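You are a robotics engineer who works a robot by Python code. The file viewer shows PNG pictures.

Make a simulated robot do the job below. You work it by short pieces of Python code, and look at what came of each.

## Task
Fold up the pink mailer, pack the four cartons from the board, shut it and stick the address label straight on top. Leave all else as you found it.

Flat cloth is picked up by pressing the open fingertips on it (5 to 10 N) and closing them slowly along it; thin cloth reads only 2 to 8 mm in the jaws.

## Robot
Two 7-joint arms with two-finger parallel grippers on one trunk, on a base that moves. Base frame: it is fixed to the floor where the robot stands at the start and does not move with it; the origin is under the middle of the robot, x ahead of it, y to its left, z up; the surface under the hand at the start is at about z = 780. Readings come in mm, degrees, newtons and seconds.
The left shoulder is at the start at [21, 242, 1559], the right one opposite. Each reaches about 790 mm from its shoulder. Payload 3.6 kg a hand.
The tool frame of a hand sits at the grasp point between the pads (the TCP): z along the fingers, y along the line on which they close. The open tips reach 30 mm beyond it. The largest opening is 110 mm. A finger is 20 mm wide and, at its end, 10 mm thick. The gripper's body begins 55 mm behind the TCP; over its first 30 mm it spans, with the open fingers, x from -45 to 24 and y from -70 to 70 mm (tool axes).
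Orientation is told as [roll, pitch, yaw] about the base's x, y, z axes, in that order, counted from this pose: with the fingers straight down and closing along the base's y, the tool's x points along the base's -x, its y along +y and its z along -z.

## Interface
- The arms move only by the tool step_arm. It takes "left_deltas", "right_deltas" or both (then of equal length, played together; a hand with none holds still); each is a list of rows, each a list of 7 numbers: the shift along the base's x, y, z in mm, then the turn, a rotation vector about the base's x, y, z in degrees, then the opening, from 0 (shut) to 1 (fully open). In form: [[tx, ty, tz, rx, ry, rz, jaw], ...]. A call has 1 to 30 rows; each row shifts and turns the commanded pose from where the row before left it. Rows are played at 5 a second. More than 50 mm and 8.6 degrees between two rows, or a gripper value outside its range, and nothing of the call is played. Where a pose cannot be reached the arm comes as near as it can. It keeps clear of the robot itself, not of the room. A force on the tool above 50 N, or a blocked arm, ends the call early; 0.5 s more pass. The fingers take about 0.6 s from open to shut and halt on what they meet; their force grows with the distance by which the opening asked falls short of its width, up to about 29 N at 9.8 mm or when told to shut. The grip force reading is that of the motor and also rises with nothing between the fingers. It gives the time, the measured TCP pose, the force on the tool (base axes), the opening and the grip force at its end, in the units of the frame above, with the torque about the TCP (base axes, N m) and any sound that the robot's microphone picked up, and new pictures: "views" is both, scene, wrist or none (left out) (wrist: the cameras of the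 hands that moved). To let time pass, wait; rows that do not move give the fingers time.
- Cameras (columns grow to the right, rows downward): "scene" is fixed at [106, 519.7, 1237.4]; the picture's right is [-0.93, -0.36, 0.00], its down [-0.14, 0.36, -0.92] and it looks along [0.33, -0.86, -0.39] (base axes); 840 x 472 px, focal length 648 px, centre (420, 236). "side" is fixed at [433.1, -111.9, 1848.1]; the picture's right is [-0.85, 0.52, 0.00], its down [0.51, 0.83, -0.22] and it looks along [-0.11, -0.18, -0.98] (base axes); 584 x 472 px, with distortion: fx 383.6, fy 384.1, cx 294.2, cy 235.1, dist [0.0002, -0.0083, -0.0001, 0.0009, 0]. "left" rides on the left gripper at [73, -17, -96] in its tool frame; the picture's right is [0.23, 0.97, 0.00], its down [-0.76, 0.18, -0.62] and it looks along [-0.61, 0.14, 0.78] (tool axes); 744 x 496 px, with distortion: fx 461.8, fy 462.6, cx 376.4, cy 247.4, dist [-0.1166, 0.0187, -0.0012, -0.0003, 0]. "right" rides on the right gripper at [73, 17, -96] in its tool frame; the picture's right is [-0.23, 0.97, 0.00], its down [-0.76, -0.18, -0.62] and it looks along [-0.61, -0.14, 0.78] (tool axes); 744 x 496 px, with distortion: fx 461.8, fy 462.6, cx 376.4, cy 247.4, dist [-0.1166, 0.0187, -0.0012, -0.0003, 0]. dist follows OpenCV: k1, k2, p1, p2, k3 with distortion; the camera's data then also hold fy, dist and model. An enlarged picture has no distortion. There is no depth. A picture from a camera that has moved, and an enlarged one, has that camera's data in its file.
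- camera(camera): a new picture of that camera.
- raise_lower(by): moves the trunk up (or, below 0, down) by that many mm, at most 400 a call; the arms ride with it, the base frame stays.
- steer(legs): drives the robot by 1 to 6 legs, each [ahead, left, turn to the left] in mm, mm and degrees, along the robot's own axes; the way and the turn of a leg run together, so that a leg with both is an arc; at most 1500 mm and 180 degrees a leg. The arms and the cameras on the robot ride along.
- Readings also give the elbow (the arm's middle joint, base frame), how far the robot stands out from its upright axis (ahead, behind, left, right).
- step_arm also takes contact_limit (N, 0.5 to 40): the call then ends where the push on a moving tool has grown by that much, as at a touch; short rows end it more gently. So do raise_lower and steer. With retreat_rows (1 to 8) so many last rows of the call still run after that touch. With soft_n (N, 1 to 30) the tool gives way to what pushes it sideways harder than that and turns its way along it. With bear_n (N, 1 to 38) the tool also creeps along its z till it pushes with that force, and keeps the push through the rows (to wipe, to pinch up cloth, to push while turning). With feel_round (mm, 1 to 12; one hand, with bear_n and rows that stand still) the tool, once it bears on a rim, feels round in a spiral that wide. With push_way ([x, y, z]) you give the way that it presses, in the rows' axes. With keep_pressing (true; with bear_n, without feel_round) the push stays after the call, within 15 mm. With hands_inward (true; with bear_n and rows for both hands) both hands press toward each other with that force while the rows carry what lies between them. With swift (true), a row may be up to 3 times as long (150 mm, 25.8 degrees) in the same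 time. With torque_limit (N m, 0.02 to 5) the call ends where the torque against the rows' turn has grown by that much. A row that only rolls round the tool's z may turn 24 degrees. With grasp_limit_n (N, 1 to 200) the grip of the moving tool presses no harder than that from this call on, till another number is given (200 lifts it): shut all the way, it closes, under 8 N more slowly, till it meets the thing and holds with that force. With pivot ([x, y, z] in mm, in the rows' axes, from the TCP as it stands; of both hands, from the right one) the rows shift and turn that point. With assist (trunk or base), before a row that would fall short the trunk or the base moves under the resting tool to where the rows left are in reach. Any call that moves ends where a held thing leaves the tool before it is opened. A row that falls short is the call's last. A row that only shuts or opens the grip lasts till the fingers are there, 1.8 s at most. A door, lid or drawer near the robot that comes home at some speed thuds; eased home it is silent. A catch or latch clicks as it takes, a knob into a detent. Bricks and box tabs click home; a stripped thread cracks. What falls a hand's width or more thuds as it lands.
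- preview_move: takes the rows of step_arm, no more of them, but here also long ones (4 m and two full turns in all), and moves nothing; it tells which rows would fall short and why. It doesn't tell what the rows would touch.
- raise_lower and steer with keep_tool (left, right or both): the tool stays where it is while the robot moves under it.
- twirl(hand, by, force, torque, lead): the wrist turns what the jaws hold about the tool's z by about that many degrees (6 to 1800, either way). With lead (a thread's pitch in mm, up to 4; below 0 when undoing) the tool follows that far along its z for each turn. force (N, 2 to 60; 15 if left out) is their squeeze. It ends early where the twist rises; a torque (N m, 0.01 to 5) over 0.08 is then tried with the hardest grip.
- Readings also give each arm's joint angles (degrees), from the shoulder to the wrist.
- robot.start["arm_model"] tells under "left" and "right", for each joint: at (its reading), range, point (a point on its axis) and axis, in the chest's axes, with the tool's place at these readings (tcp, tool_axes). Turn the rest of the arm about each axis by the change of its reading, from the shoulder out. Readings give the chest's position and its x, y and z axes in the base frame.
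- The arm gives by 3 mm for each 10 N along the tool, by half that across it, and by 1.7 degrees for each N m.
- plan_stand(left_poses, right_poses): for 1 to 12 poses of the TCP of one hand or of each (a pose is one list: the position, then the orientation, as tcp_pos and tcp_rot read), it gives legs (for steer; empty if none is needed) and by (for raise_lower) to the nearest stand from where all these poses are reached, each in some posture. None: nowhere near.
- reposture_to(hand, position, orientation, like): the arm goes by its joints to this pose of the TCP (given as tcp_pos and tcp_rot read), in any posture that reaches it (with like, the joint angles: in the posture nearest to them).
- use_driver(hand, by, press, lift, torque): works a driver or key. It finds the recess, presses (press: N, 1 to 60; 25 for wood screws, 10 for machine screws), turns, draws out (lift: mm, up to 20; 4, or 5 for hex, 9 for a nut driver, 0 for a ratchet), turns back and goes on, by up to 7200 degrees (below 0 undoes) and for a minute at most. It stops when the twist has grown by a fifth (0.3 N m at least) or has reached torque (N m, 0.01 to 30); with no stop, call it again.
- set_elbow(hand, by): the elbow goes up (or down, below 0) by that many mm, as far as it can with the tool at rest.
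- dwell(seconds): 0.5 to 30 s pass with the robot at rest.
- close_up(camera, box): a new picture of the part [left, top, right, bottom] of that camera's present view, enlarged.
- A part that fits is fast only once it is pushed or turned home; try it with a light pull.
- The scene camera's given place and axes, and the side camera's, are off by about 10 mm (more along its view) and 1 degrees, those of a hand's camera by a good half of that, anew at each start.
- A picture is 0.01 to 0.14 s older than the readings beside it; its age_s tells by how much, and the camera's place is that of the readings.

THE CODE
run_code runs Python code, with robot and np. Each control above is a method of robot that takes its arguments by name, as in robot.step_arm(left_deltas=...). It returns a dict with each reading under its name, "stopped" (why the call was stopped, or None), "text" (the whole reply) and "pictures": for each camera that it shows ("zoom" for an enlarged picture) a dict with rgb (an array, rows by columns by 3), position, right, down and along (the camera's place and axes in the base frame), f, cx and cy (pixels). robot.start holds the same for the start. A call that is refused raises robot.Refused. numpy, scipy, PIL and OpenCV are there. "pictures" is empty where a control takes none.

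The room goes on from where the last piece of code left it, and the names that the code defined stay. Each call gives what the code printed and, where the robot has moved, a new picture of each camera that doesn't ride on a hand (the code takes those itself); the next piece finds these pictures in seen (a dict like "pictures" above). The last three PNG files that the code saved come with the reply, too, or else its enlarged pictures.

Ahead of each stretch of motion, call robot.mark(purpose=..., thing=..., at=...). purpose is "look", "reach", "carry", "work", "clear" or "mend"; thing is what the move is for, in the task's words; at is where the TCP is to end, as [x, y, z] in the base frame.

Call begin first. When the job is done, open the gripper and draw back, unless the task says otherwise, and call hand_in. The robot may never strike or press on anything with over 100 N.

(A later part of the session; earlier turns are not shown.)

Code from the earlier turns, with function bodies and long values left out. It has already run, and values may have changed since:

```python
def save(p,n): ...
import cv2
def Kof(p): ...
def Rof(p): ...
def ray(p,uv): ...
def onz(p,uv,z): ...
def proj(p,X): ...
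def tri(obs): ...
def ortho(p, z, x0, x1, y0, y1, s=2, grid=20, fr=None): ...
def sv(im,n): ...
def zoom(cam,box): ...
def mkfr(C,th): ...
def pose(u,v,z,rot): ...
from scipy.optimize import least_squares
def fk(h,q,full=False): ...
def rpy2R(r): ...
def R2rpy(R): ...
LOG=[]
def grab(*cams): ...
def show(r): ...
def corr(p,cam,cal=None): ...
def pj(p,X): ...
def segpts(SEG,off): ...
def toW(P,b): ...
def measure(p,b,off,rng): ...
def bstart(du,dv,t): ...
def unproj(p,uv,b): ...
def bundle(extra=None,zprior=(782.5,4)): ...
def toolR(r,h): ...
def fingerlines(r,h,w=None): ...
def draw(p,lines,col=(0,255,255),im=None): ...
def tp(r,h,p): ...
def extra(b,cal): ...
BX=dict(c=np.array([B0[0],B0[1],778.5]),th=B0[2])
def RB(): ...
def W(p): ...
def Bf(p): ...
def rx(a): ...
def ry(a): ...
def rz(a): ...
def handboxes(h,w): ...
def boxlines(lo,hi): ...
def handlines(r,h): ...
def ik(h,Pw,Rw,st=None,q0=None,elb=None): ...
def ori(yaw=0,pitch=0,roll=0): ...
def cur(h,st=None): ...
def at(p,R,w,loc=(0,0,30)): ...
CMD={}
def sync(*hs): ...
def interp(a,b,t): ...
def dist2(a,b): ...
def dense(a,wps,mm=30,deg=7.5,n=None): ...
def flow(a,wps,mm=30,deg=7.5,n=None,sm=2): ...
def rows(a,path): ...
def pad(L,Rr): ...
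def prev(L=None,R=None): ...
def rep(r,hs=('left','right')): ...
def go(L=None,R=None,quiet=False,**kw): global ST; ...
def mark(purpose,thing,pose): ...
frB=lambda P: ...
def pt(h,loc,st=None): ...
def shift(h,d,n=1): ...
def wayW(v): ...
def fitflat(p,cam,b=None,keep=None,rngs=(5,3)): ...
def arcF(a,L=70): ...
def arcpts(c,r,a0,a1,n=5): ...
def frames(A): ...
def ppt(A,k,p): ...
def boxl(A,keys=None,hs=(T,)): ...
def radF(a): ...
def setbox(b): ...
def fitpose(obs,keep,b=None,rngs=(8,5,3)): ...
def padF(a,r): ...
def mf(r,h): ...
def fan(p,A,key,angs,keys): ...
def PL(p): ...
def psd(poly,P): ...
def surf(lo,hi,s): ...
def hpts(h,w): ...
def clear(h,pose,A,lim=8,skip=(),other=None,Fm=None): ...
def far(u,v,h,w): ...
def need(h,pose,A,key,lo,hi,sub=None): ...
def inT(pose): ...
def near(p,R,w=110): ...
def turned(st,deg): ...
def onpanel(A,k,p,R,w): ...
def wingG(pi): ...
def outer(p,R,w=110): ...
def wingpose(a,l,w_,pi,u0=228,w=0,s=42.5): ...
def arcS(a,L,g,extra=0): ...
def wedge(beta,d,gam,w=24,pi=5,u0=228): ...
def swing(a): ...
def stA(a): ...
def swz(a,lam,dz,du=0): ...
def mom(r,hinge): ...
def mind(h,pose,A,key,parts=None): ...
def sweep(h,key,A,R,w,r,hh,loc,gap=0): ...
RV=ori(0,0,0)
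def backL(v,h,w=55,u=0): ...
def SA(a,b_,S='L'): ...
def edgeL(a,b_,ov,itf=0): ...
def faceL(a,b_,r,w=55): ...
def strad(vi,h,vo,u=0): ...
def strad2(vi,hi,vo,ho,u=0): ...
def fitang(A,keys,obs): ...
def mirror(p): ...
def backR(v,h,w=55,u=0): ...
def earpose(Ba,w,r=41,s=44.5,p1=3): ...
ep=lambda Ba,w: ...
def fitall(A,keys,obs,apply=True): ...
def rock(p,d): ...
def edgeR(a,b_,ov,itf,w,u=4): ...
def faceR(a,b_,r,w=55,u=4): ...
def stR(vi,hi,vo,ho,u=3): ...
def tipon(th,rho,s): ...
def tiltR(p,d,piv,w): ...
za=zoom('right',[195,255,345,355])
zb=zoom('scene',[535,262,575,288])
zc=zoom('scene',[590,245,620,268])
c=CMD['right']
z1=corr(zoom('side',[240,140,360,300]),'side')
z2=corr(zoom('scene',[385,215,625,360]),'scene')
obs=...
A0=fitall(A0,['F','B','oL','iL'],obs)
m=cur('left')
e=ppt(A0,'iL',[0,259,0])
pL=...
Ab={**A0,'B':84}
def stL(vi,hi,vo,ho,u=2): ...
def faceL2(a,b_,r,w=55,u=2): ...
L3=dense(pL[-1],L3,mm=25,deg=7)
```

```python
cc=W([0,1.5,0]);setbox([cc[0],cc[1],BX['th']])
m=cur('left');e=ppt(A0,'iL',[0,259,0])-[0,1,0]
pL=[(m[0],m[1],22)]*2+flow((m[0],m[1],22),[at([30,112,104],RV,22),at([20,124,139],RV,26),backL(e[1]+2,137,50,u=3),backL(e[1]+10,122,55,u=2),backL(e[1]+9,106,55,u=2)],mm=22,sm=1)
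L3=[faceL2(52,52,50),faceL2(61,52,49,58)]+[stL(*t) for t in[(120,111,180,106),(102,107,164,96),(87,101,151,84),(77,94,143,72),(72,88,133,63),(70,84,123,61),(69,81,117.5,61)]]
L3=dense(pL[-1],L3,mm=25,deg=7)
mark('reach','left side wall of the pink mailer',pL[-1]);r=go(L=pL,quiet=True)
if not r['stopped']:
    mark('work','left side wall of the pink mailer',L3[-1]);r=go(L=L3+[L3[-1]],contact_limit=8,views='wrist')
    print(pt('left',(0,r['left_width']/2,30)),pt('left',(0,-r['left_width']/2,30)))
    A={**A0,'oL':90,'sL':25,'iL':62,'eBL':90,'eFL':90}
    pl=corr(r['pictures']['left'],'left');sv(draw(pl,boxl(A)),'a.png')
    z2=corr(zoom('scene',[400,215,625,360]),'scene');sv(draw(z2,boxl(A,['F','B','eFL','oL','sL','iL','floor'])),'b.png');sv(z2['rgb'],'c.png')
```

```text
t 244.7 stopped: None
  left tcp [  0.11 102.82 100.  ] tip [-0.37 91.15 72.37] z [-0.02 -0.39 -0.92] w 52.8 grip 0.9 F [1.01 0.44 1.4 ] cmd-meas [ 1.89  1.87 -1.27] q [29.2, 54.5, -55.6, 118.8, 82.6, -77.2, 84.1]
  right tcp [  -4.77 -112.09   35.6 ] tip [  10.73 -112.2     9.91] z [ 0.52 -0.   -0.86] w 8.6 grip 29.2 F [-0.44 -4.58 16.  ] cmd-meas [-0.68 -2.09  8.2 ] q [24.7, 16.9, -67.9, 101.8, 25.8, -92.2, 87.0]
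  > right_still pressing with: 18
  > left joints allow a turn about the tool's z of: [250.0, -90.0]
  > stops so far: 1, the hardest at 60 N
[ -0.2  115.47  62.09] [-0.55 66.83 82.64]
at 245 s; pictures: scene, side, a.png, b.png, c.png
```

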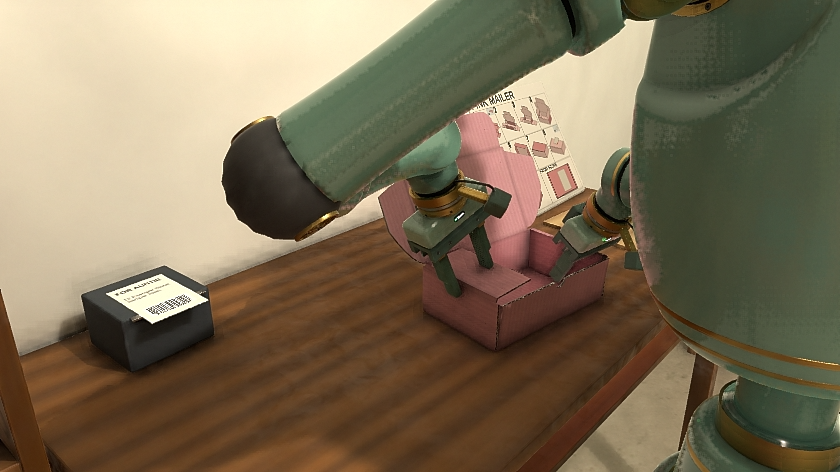

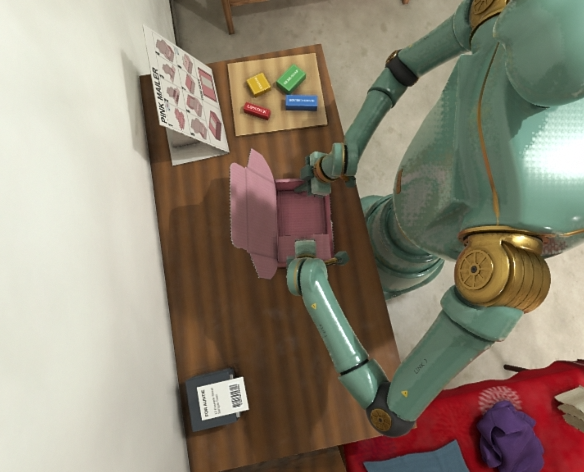

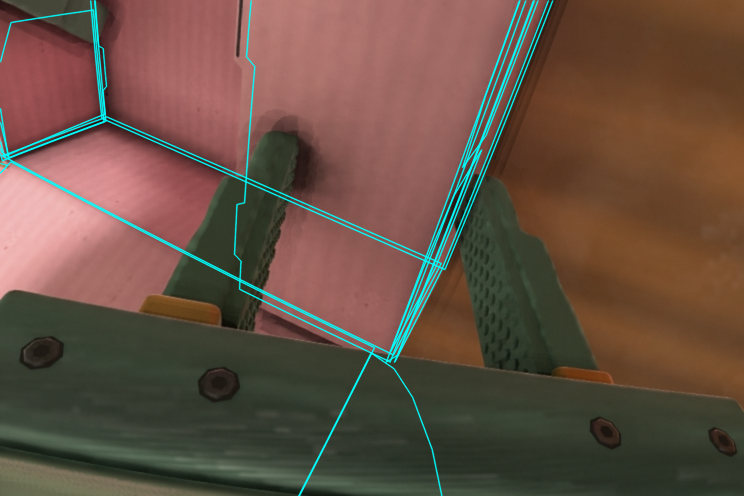

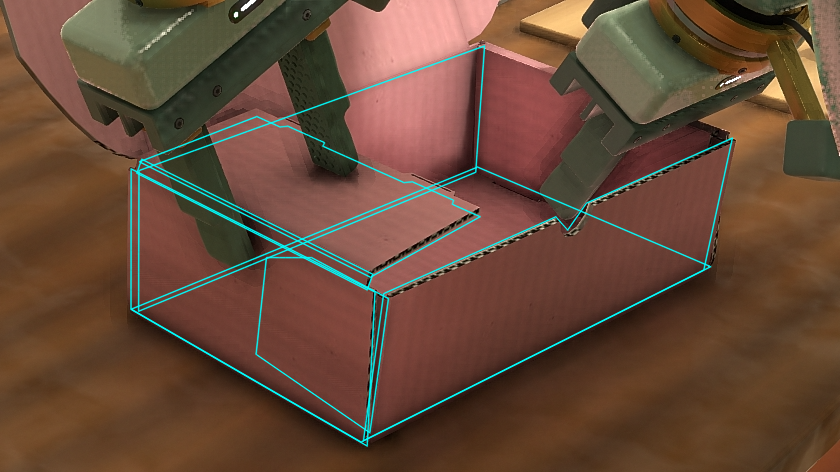

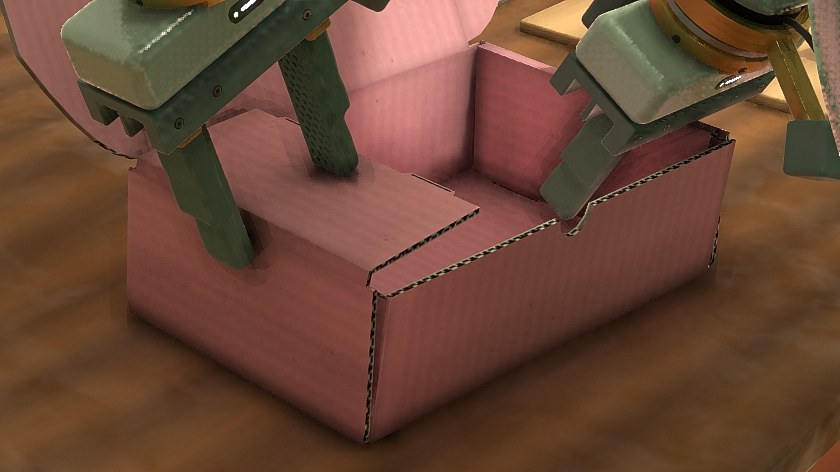

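```python
L4=[]
for th,rho,s,g in[(98,46,28,17),(110,47,33,11),(122,48.5,38,5),(134,50,44,1),(145,51.5,50,0),(154,53,55,0)]:
    v,h=tipon(th,rho,s);vi=-v+.6;ho=h-(117.8-vi)*np.tan(np.radians(g));L4.append(stL(vi,h-.5,117.8,ho-.5,u=4))
L5=[stL(vi,h,vo,h,u=4) for vi,h,vo in[(92.5,24.5,117.8),(98.5,22.5,117.8),(103.5,21,117.6),(107.5,20,117.2),(111,19.5,116.5)]]
t=prev(L=L4+L5);print(t)
if t.startswith('every'):
    mark('work','inner wall of the left side of the pink mailer',L5[-1]);r=go(L=L4+L5+[L5[-1]]*2,contact_limit=18,views='wrist')
    print(pt('left',(0,r['left_width']/2,30)),pt('left',(0,-r['left_width']/2,30)))
    A={**A0,'oL':90,'sL':68,'iL':112,'eBL':90,'eFL':90}
    pl=corr(r['pictures']['left'],'left');sv(pl['rgb'],'a.png')
    z2=corr(zoom('scene',[400,215,625,360]),'scene');sv(z2['rgb'],'c.png')
    m=cur('left');piv=np.array([m[0][0],m[0][1],45.]);old=CMD['left'];CMD['left']=m
    print(prev(L=[tiltR(m,d,piv,9) for d in (7,14,21,27,33)]));CMD['left']=old
    p=tiltR(m,33,piv,9);p=(p[0]+[0,0,-8.5],p[1],9);print(clear('left',p,A,lim=12,skip=['oL','iL','eBL','eFL'],other=cur('right')))
```

```text
every row is in reach
t 248.2 stopped: None
  left tcp [  2.53 110.43  53.  ] tip [  2.05 110.13  23.01] z [-0.02 -0.01 -1.  ] w 9.2 grip 12.2 F [ 0.04 -0.89  9.2 ] cmd-meas [ 1.47  3.32 -3.5 ] q [36.9, 43.7, -67.4, 110.6, 78.5, -101.4, 102.7]
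  right tcp [  -4.75 -112.53   35.5 ] tip [  10.61 -112.7     9.73] z [ 0.51 -0.01 -0.86] w 8.6 grip 29.3 F [ 0.37 -4.82 16.6 ] cmd-meas [-0.69 -1.64  8.3 ] q [24.7, 16.7, -67.7, 101.7, 26.1, -92.5, 87.1]
  > left_mean force: [0.08, -3.24, 7.43]
  > right_mean force: [-2.33, -3.0, 17.58]
  > right_still pressing with: 18
  > left joints allow a turn about the tool's z of: [280.0, -70.0]
  > stops so far: 1, the hardest at 60 N
[  2.11 114.73  22.96] [  2.   105.53  23.05]
every row is in reach
[(-1.0, 'finp', 'sL'), (-0.8, 'clampp', 'sL'), (2.4, 'body', 'sL'), (3.0, 'clampm', 'sL'), (3.0, 'finm', 'sL'), (9.5, 'tipm', 'floor'), (9.5, 'tipp', 'floor')]
at 249 s; pictures: scene, side, a.png, c.png
```

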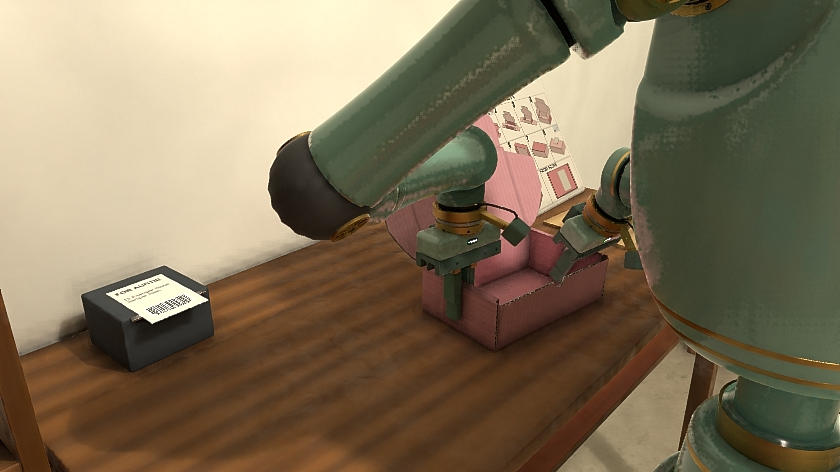

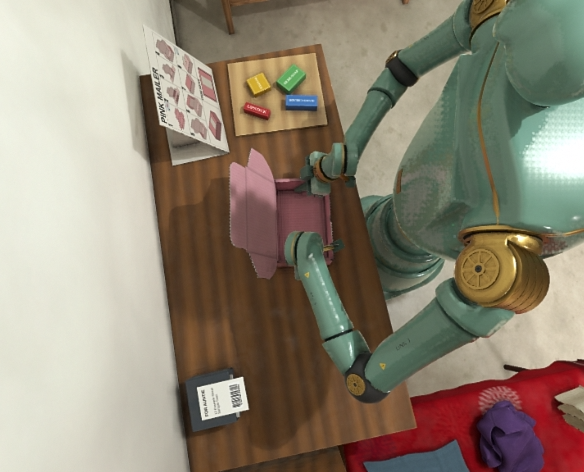

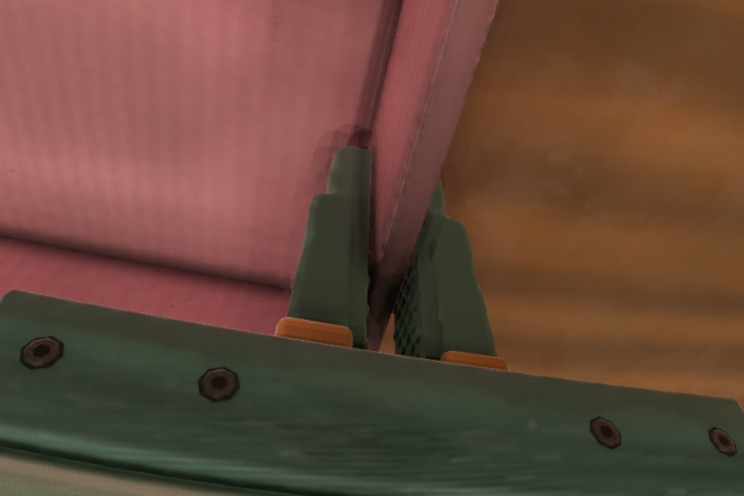

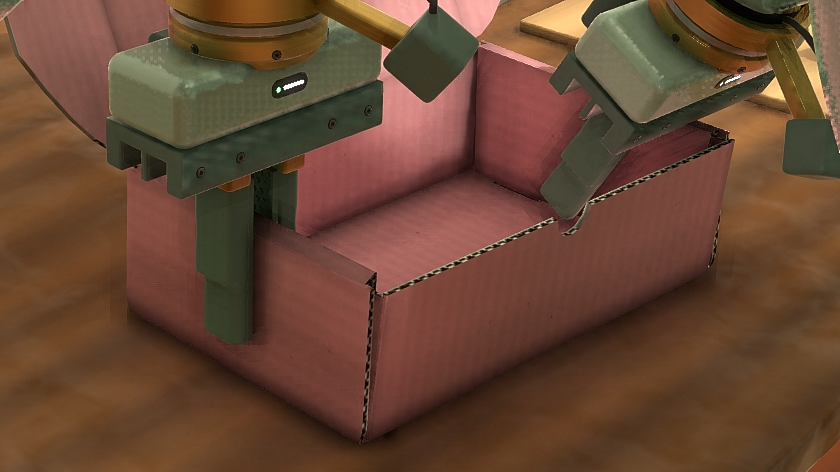

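```python
m=cur('left');CMD['left']=(m[0]+[0,.4,-2.4],m[1],5.5)
m=(m[0]+[0,.4,-1.5],m[1],5.5);piv=np.array([m[0][0],m[0][1],43.5])
path=[]
for d in (5,11,17,23,28,33):
    p=tiltR(m,d,piv,5.5);path.append((p[0]+[2*d/33,0,-5.5*d/33],p[1],5.5))
mark('work','top of the left side wall of the pink mailer',path[-1]);r=go(L=path)
m=cur('left');print('edge',m[0]+m[1]@[24,0,-55])
if not r['stopped']:
    c=CMD['left']
    r=go(L=[c]*5+[(c[0],c[1],9.5)]*7,bear_n=36,push_way=[0,0,-1])
    m=cur('left');print('edge',m[0]+m[1]@[24,0,-55])
sv(grab('left')[0]['rgb'],'a.png')
sv(zoom('scene',[400,215,625,360])['rgb'],'c.png')
```

```text
t 250.3 stopped: None
  left tcp [ -2.15 110.02  45.8 ] tip [ 13.48 109.77  20.19] z [ 0.52 -0.01 -0.85] w 9.1 grip 11.3 F [-3.93 -2.4   6.9 ] cmd-meas [ 2.33  0.81 -1.09] q [24.5, 44.9, -72.9, 120.7, 28.8, -95.8, 115.9]
  right tcp [  -4.69 -113.87   36.7 ] tip [  10.84 -114.41   11.04] z [ 0.52 -0.02 -0.86] w 8.6 grip 29.0 F [ 0.33 -3.7  16.7 ] cmd-meas [-0.75 -0.3   7.1 ] q [24.5, 16.5, -67.5, 101.6, 25.5, -92.7, 87.7]
  > right_still pressing with: 18
  > left joints allow a turn about the tool's z of: [340.0, -130.0]
  > stops so far: 1, the hardest at 60 N
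edge [-51.29 110.8   80.24]
t 252.8 stopped: None
  left tcp [ -0.9  110.03  34.3 ] tip [ 14.32 109.6    8.45] z [ 0.51 -0.01 -0.86] w 10.1 grip 4.6 F [-3.21  2.91 36.3 ] cmd-meas [ 1.07  0.81 10.41] q [24.3, 44.5, -72.9, 118.6, 28.5, -93.1, 114.7]
  right tcp [  -4.47 -113.87   36.3 ] tip [  10.89 -114.27   10.53] z [ 0.51 -0.01 -0.86] w 8.6 grip 29.2 F [ 3.93 -3.2  18.7 ] cmd-meas [-0.97 -0.31  7.5 ] q [24.6, 16.4, -67.4, 101.2, 26.1, -92.7, 87.4]
  > left_mean force: [-1.63, 3.08, 28.31]
  > right_mean force: [1.09, -4.55, 17.99]
  > right_still pressing with: 18
  > left joints allow a turn about the tool's z of: [340.0, -130.0]
  > stops so far: 1, the hardest at 60 N
edge [-49.48 111.02  69.51]
at 253 s; pictures: scene, side, a.png, c.png
```

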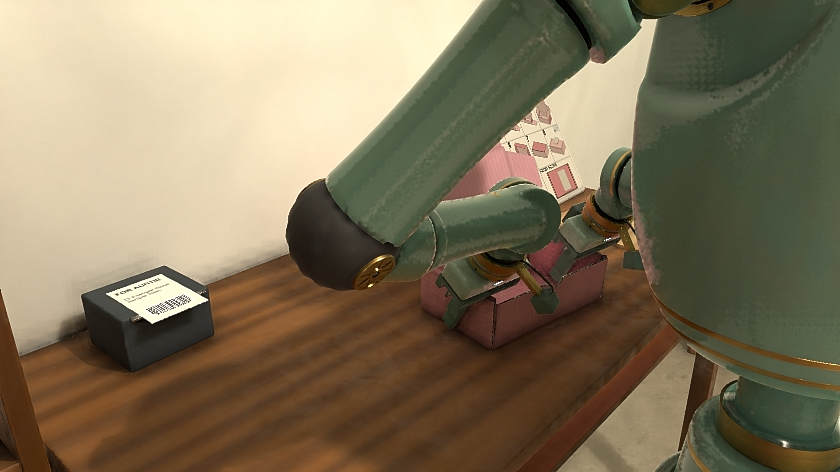

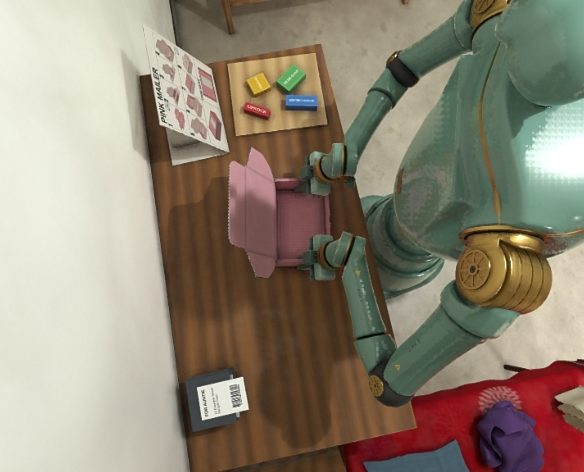

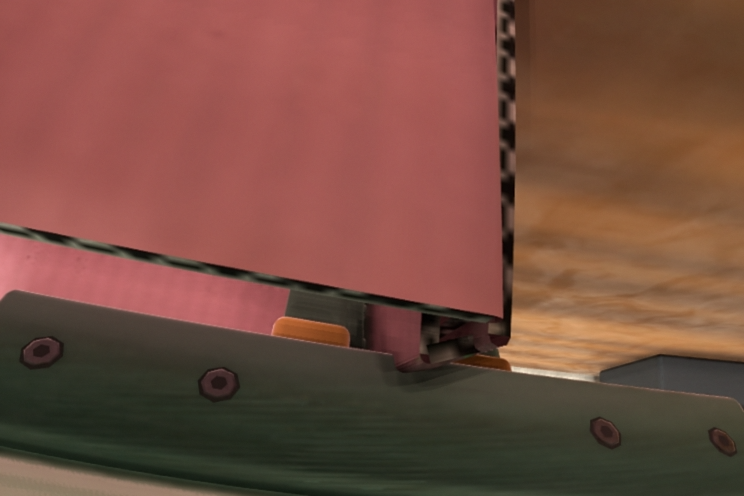

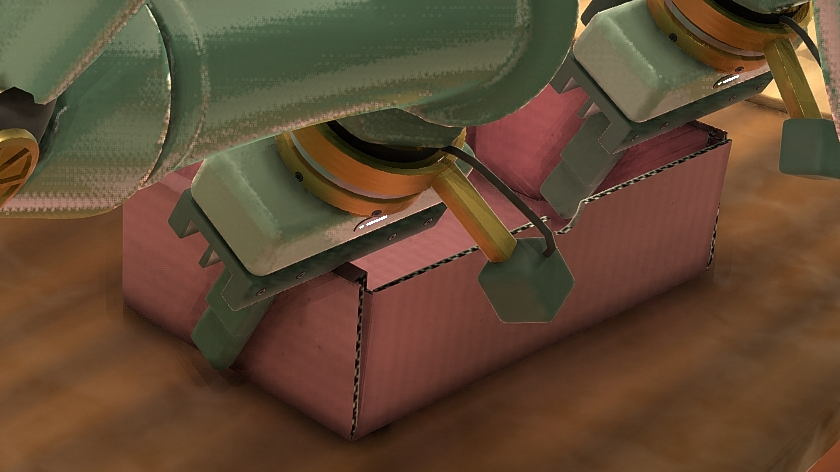

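```python
T_=RB().T@np.array(r['left_wrist_torque']);F=RB().T@np.array(r['left_ft_force']);print('torque',T_,'F',F,'lever u',-T_[1]/F[2]*1000)
T_=RB().T@np.array(LOG[-7]['right_wrist_torque']);print([ (l['time_s'],(RB().T@np.array(l['right_wrist_torque'])).round(2),(RB().T@np.array(l['right_ft_force'])).round(1)) for l in LOG[-9:-4]])
za=zoom('left',[385,285,535,385]);sv(np.clip(za['rgb'].astype(float)*1.6,0,255).astype('uint8'),'a.png')
zb=zoom('side',[268,225,338,285]);sv(np.clip(zb['rgb'].astype(float)*1.6,0,255).astype('uint8'),'b.png')
zc=zoom('scene',[480,285,510,308]);sv(np.clip(zc['rgb'].astype(float)*1.8,0,255).astype('uint8'),'c.png')
```

```text
torque [-0.01  1.23 -0.03] F [-3.21  2.91 36.3 ] lever u -33.76880038159841
[(230.2, array([0.1 , 0.34, 0.3 ]), array([-1.5, -2.4,  1. ])), (232.1, array([0.08, 0.75, 0.23]), array([-3.9, -7.5, 32.7])), (235.0, array([0.05, 1.51, 0.17]), array([-5. , -8.1, 38.6])), (236.4, array([-0.02,  1.69,  0.33]), array([-0.1, -5.1, 18.9])), (239.5, array([0.01, 1.33, 0.32]), array([-2.4, -4.5, 18.9]))]
at 253 s; pictures: a.png, b.png, c.png
```

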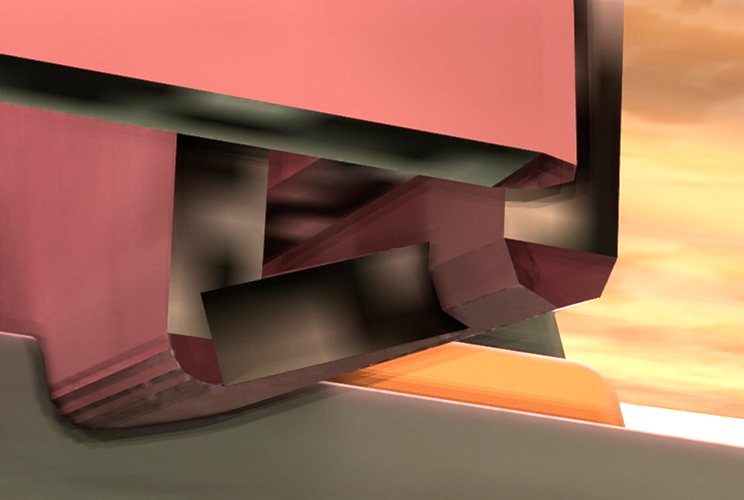

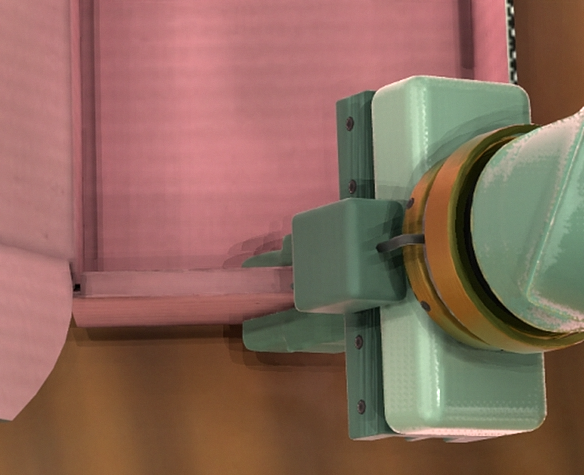

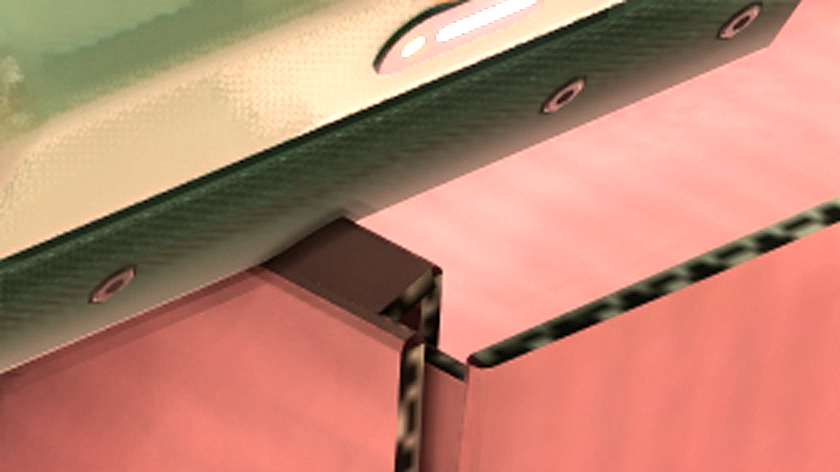

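```python
sync('left');m=cur('left');piv=m[0]+m[1]@[24,0,-55]
CMD['left']=(m[0],m[1],9.5)
p1=tiltR(m,3,piv,6);p2=tiltR(m,6,piv,6)
print(prev(L=[p1,p2]))
r=go(L=[p1,p2,p2,p2,p2],bear_n=38,push_way=[0,0,-1])
m=cur('left');print('edge',m[0]+m[1]@[24,0,-55],RB().T@np.array(r['left_wrist_torque']))
if 'click' not in r['text']:
    c=CMD['left'];r=go(L=[(c[0],c[1],9.3)]*6,bear_n=38,push_way=[0,0,-1])
    m=cur('left');print('edge',m[0]+m[1]@[24,0,-55],RB().T@np.array(r['left_wrist_torque']))
za=zoom('left',[365,265,545,385]);sv(np.clip(za['rgb'].astype(float)*1.6,0,255).astype('uint8'),'a.png')
zc=zoom('scene',[480,285,510,308]);sv(np.clip(zc['rgb'].astype(float)*1.8,0,255).astype('uint8'),'c.png')
```

```text
every row is in reach
t 254.1 stopped: None
  left tcp [ -2.54 109.69  38.3 ] tip [ 14.01 109.33  13.28] z [ 0.55 -0.01 -0.83] w 9.7 grip 15.4 F [-5.97  4.82 36.4 ] cmd-meas [5.06 0.34 1.27] q [22.9, 44.3, -73.0, 118.9, 24.2, -93.4, 115.7]
  right tcp [  -6.21 -114.03   37.4 ] tip [   9.86 -114.49   12.07] z [ 0.54 -0.02 -0.84] w 8.6 grip 28.5 F [-0.49 -2.21 18.4 ] cmd-meas [ 0.77 -0.15  6.4 ] q [24.3, 16.9, -67.9, 101.9, 24.0, -92.0, 88.0]
  > left_mean force: [-2.05, 6.63, 38.33]
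  > right_mean force: [-1.92, -2.81, 19.24]
  > right_still pressing with: 18
  > left joints allow a turn about the tool's z of: [340.0, -130.0]
  > stops so far: 1, the hardest at 60 N
edge [-52.9  110.6   70.92] [ 0.02  2.89 -0.11]
t 255.5 stopped: None
  left tcp [  2.34 109.53  39.2 ] tip [ 19.72 109.16  14.75] z [ 0.58 -0.01 -0.82] w 10.5 grip 1.0 F [-1.51  4.19 35.5 ] cmd-meas [0.17 0.49 0.37] q [22.7, 44.2, -73.3, 118.7, 21.6, -93.1, 116.4]
  right tcp [  -5.02 -113.49   35.4 ] tip [  10.29 -113.89    9.6 ] z [ 0.51 -0.01 -0.86] w 8.6 grip 28.3 F [ 0.27 -4.42 18.4 ] cmd-meas [-0.42 -0.69  8.4 ] q [24.6, 16.4, -67.3, 101.3, 26.1, -92.8, 87.3]
  > left_mean force: [-0.26, 5.13, 38.66]
  > right_mean force: [-0.45, -3.38, 17.21]
  > right_still pressing with: 18
  > left joints allow a turn about the tool's z of: [340.0, -130.0]
  > heard: click, click
  > stops so far: 1, the hardest at 60 N
edge [-49.07 110.45  70.13] [ 0.05  1.92 -0.11]
at 256 s; pictures: scene, side, a.png, c.png
```

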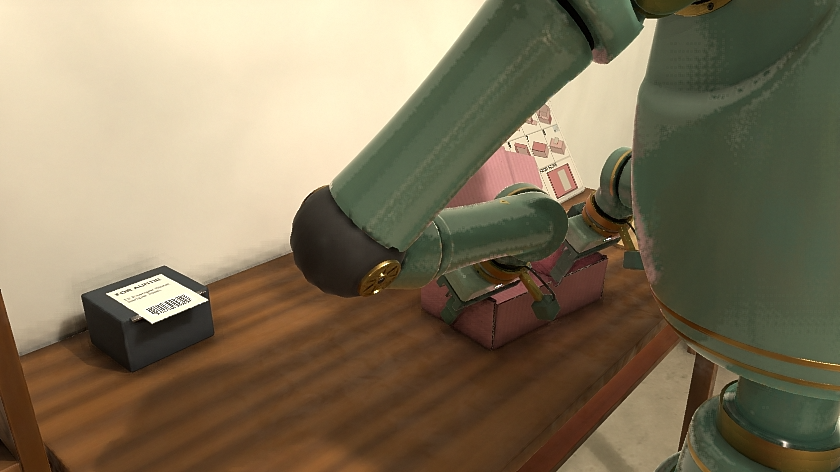

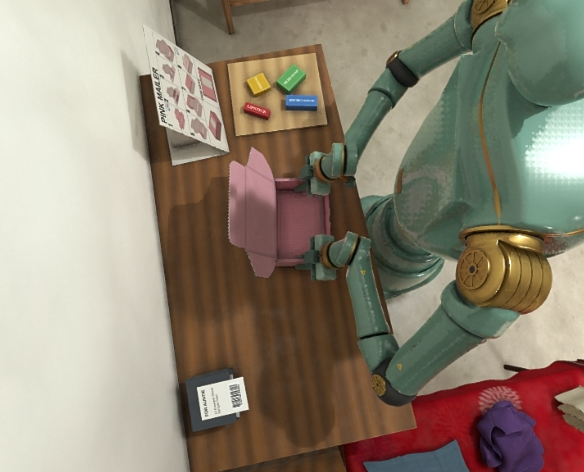

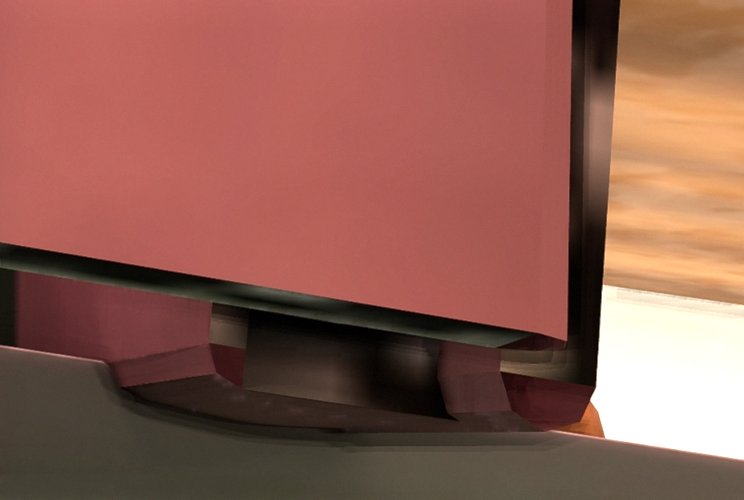

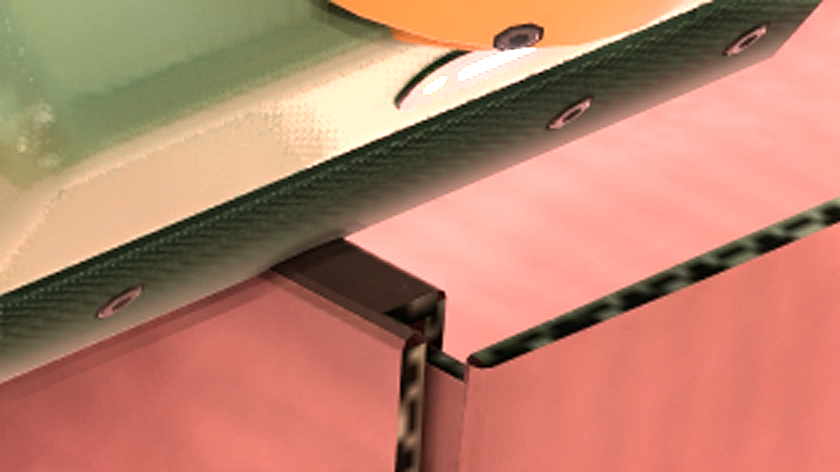

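```python
A0.update(oL=90,sL=88,iL=92,eBL=90,eFL=90,F=86,B=89)
zs=corr(zoom('side',[230,55,330,130]),'side');sv(zs['rgb'],'a.png')
zc=corr(zoom('scene',[565,185,645,240]),'scene');sv(zc['rgb'],'b.png')
RP=[(l['time_s'],corr(l['pictures']['right'],'right')) for l in LOG if 'right' in l.get('pictures',{}) and l['time_s']>195]
print([t for t,_ in RP]);print(zs['rgb'].shape,zc['rgb'].shape)
pA=[p for t,p in RP if abs(t-214)<.5][0];pB=[p for t,p in RP if abs(t-200.4)<.5][0]
sv(np.hstack([cv2.resize(pA['rgb'][:400,:250],None,fx=2,fy=2,interpolation=cv2.INTER_CUBIC),cv2.resize(pB['rgb'][:400,:250],None,fx=2,fy=2,interpolation=cv2.INTER_CUBIC)]),'c.png')
```

```text
[196.1, 200.4, 208.2, 214.0, 219.3, 221.8, 223.6, 227.6]
(475, 584, 3) (472, 840, 3)
at 256 s; pictures: a.png, b.png, c.png
```

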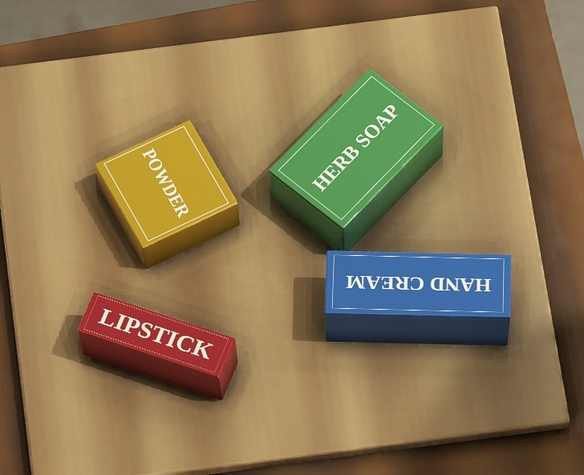

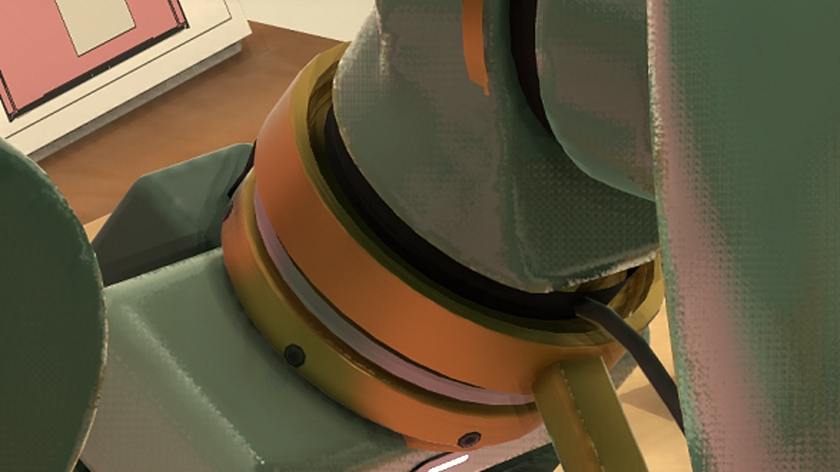

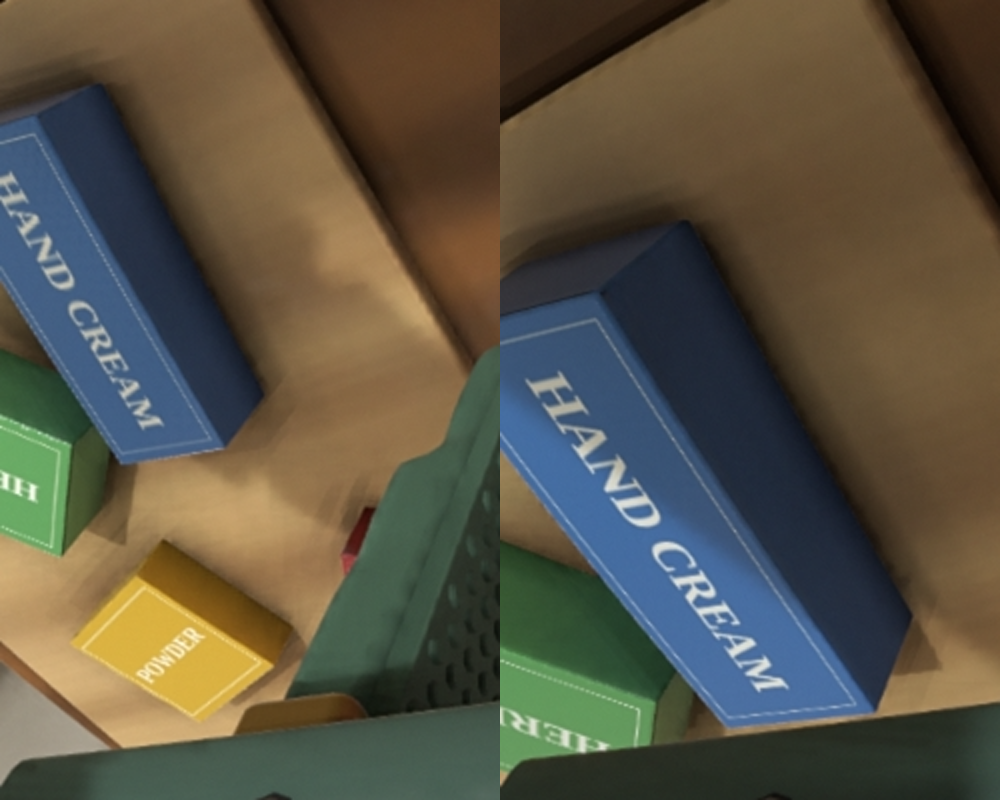

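```python
h2=lambda x,y:((x+.5)/2-.5,(y+.5)/2-.5)
CO={'cream':[(zs,(1,-1,1),(327,251)),(zs,(-1,-1,1),(511,256)),(zs,(-1,1,1),(509,317)),(zs,(1,1,1),(326,313)),(zs,(1,1,0),(326,340)),(zs,(-1,1,0),(508,344)),
 (pA,(-1,1,1),h2(36,115)),(pA,(-1,1,0),h2(103,84)),(pA,(1,1,1),h2(224,449)),(pA,(1,1,0),h2(264,397)),(pA,(1,-1,1),h2(120,464)),
 (pB,(-1,1,1),h2(100,292)),(pB,(-1,1,0),h2(188,220)),(pB,(1,1,1),h2(374,710)),(pB,(1,1,0),h2(412,616)),(pB,(1,-1,1),h2(224,727))],
'soap':[(zs,(1,-1,1),(269,172)),(zs,(1,1,1),(343,229)),(zs,(-1,1,1),(444,125)),(zs,(-1,-1,1),(371,70)),(zs,(1,-1,0),(270,198)),(zs,(-1,1,0),(443,152)),(pA,(1,1,1),h2(73,443)),(pA,(1,-1,1),h2(62,556)),(pA,(1,-1,0),h2(108,490)),(pB,(1,1,1),h2(157,697))],
'powder':[(zs,(1,-1,1),(96,165)),(zs,(-1,-1,1),(190,121)),(zs,(-1,1,1),(238,202)),(zs,(1,1,1),(143,248)),(zs,(1,1,0),(145,267)),(zs,(-1,1,0),(238,223)),(pA,(-1,1,1),h2(138,577)),(pA,(-1,1,0),h2(166,541)),(pA,(1,1,1),h2(276,666)),(pA,(1,1,0),h2(294,628)),(pA,(-1,-1,1),h2(73,643)),(pA,(1,-1,1),h2(198,721))],
'lipstick':[(zs,(1,-1,1),(94,293)),(zs,(-1,-1,1),(237,338)),(zs,(-1,1,1),(221,377)),(zs,(1,1,1),(79,331)),(zs,(1,1,0),(83,356)),(zs,(-1,1,0),(223,400)),(zs,(-1,-1,0),(238,360))]}
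def cub(c,hb,s): return np.array([c[0],c[1],hb])+rz(c[2])@np.array([s[0]*c[3]/2,s[1]*c[4]/2,s[2]*c[5]])
init={'cream':[-10,-380,5,110,36,32],'soap':[20,-465,50,85,55,28],'powder':[120,-455,30,58,58,22],'lipstick':[130,-355,-10,78,24,24]}
def f(y):
    o=[]
    for i,k in enumerate(CO):
        for p,s,uv in CO[k]:
            X=cub(y[3+6*i:9+6*i],y[0],s)+(np.r_[y[1:3],0] if p is zs else 0);X=W(X)
            o.append((pj(p,X)[0]-uv)*np.linalg.norm(X-p['position'])/p['f'])
    return np.r_[np.concatenate(o),y[1:3]*.3]
s=least_squares(f,np.r_[10,0,0,np.concatenate([init[k] for k in CO])],loss='soft_l1')
HB=s.x[0];CT={k:s.x[3+6*i:9+6*i] for i,k in enumerate(CO)};print(s.x[:3],np.abs(s.fun).mean(),np.abs(s.fun).max())
for k in CT: print(k,CT[k].round(1))
def cubl(c,hb):
    S=[(1,1),(1,-1),(-1,-1),(-1,1)];L=[]
    for i in range(4):
        for z in (0,1): L.append([W(cub(c,hb,(*S[i],z))),W(cub(c,hb,(*S[(i+1)%4],z)))])
        L.append([W(cub(c,hb,(*S[i],0))),W(cub(c,hb,(*S[i],1)))])
    return L
LL=sum([cubl(CT[k],HB) for k in CT],[]);sv(draw(zs,LL),'a.png');sv(draw(pA,LL),'b.png')
CTW={k:(W([c[0],c[1],HB]),c[2]+BX['th'],c[3:]) for k,c in CT.items()}
```

```text
[10.72 -1.08  0.98] 0.4522067779725948 7.4448626900728225
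cream [ -15.2 -375.4   -4.4   93.7   35.    26.7]
soap [  12.5 -456.6   46.6   80.2   50.7   23.7]
powder [ 112.5 -444.2   25.1   54.7   54.2   18.4]
lipstick [ 119.  -355.1  -21.7   77.3   23.4   22.6]
at 256 s; pictures: a.png, b.png
```

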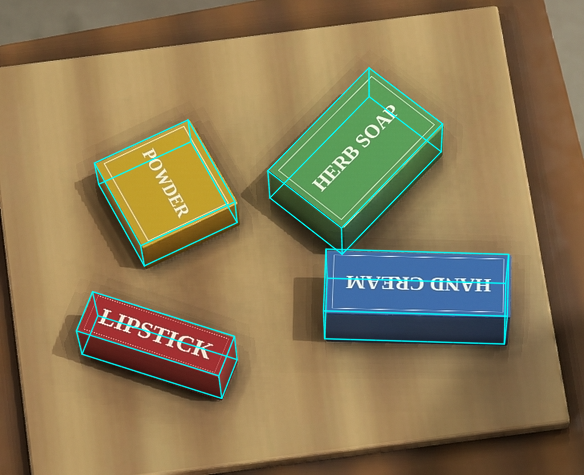

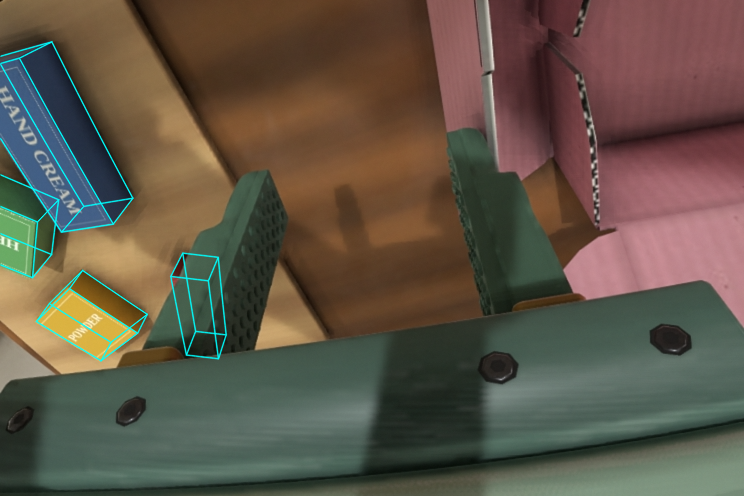

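```python
z1=corr(zoom('side',[215,135,365,290]),'side');sv(z1['rgb'],'a.png');sv(draw(z1,boxl(A0)),'b.png')
z3=corr(zoom('side',[130,15,260,180]),'side');sv(z3['rgb'],'c.png')
print(pt('left',(0,0,30)),pt('right',(0,0,30)))
```

```text
[ 19.72 109.16  14.75] [  10.29 -113.89    9.6 ]
at 256 s; pictures: a.png, b.png, c.png
```

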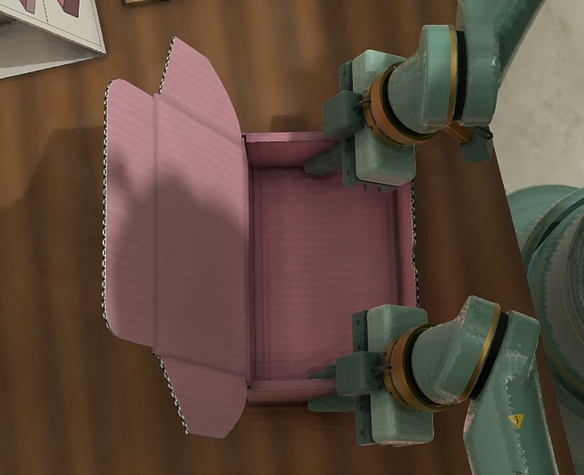

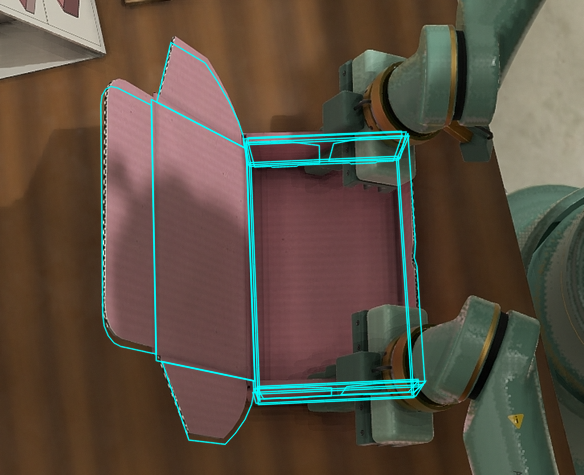

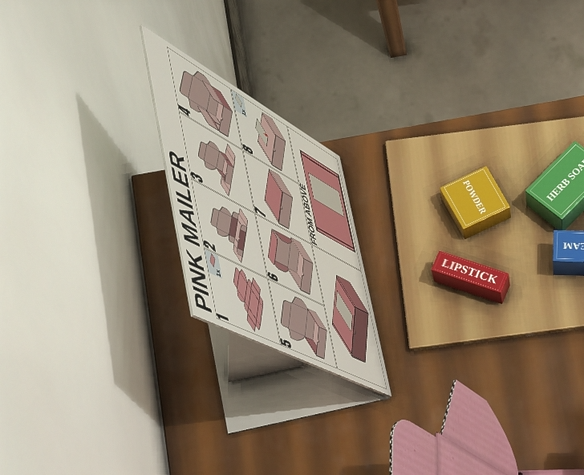

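```python
obs=[(z1,'B',[140.5,-113,1.5],(243,135)),(z1,'sR',[69,-189,0],(247,137)),(z1,'sL',[69,189,0],(251,386)),(z1,'oL',[73,116,0],(248,402)),(z1,'lid',[280.3,-105,3],(157,94)),(z1,'lid',[280.3,105,3],(153,352)),
(z1,'wR',[252,-164.5,1.5],(175,37)),(z1,'wL',[252,164.5,1.5],(187,432)),(z1,'wL',[202,164.5,1.5],(223,437)),(z1,'floor',[69.5,-108,3],(254,167))]
zc=corr(zoom('scene',[400,215,625,360]),'scene');sv(zc['rgb'],'c.png')
A0=fitall(A0,['lid','wL'],obs)
print(pt('left',(0,0,30)),pt('right',(0,0,30)))
sv(draw(zc,boxl(A0)),'b.png')
for uv in[(391,397),(343,156),(228,433)]: print('stand base',Bf(onz(z3,uv,779.5)))
sv(np.ascontiguousarray(np.rot90(zoom('side',[160,45,225,160])['rgb'],-1)),'a.png')
```

```text
shift [ 2.8 -1.3  0. ] turn -1.63 {'lid': np.float64(-26.8), 'wL': np.float64(13.8)} res mm [ 1.3  1.4  0.8 -0.6 -1.1 -0.3  0.9  0.7 -0.8 -2.   0.1  0.8 -0.  -1.   0.6 -0.  -0.4  0.5 -3.  -0.1]
[ 13.8  110.85  14.75] [  10.71 -112.37    9.6 ]
stand base [ 210.32 -226.39    0.2 ]
stand base [ 268.38 -511.51    0.2 ]
stand base [ 378.05 -189.26    0.2 ]
at 256 s; pictures: c.png, b.png, a.png
```

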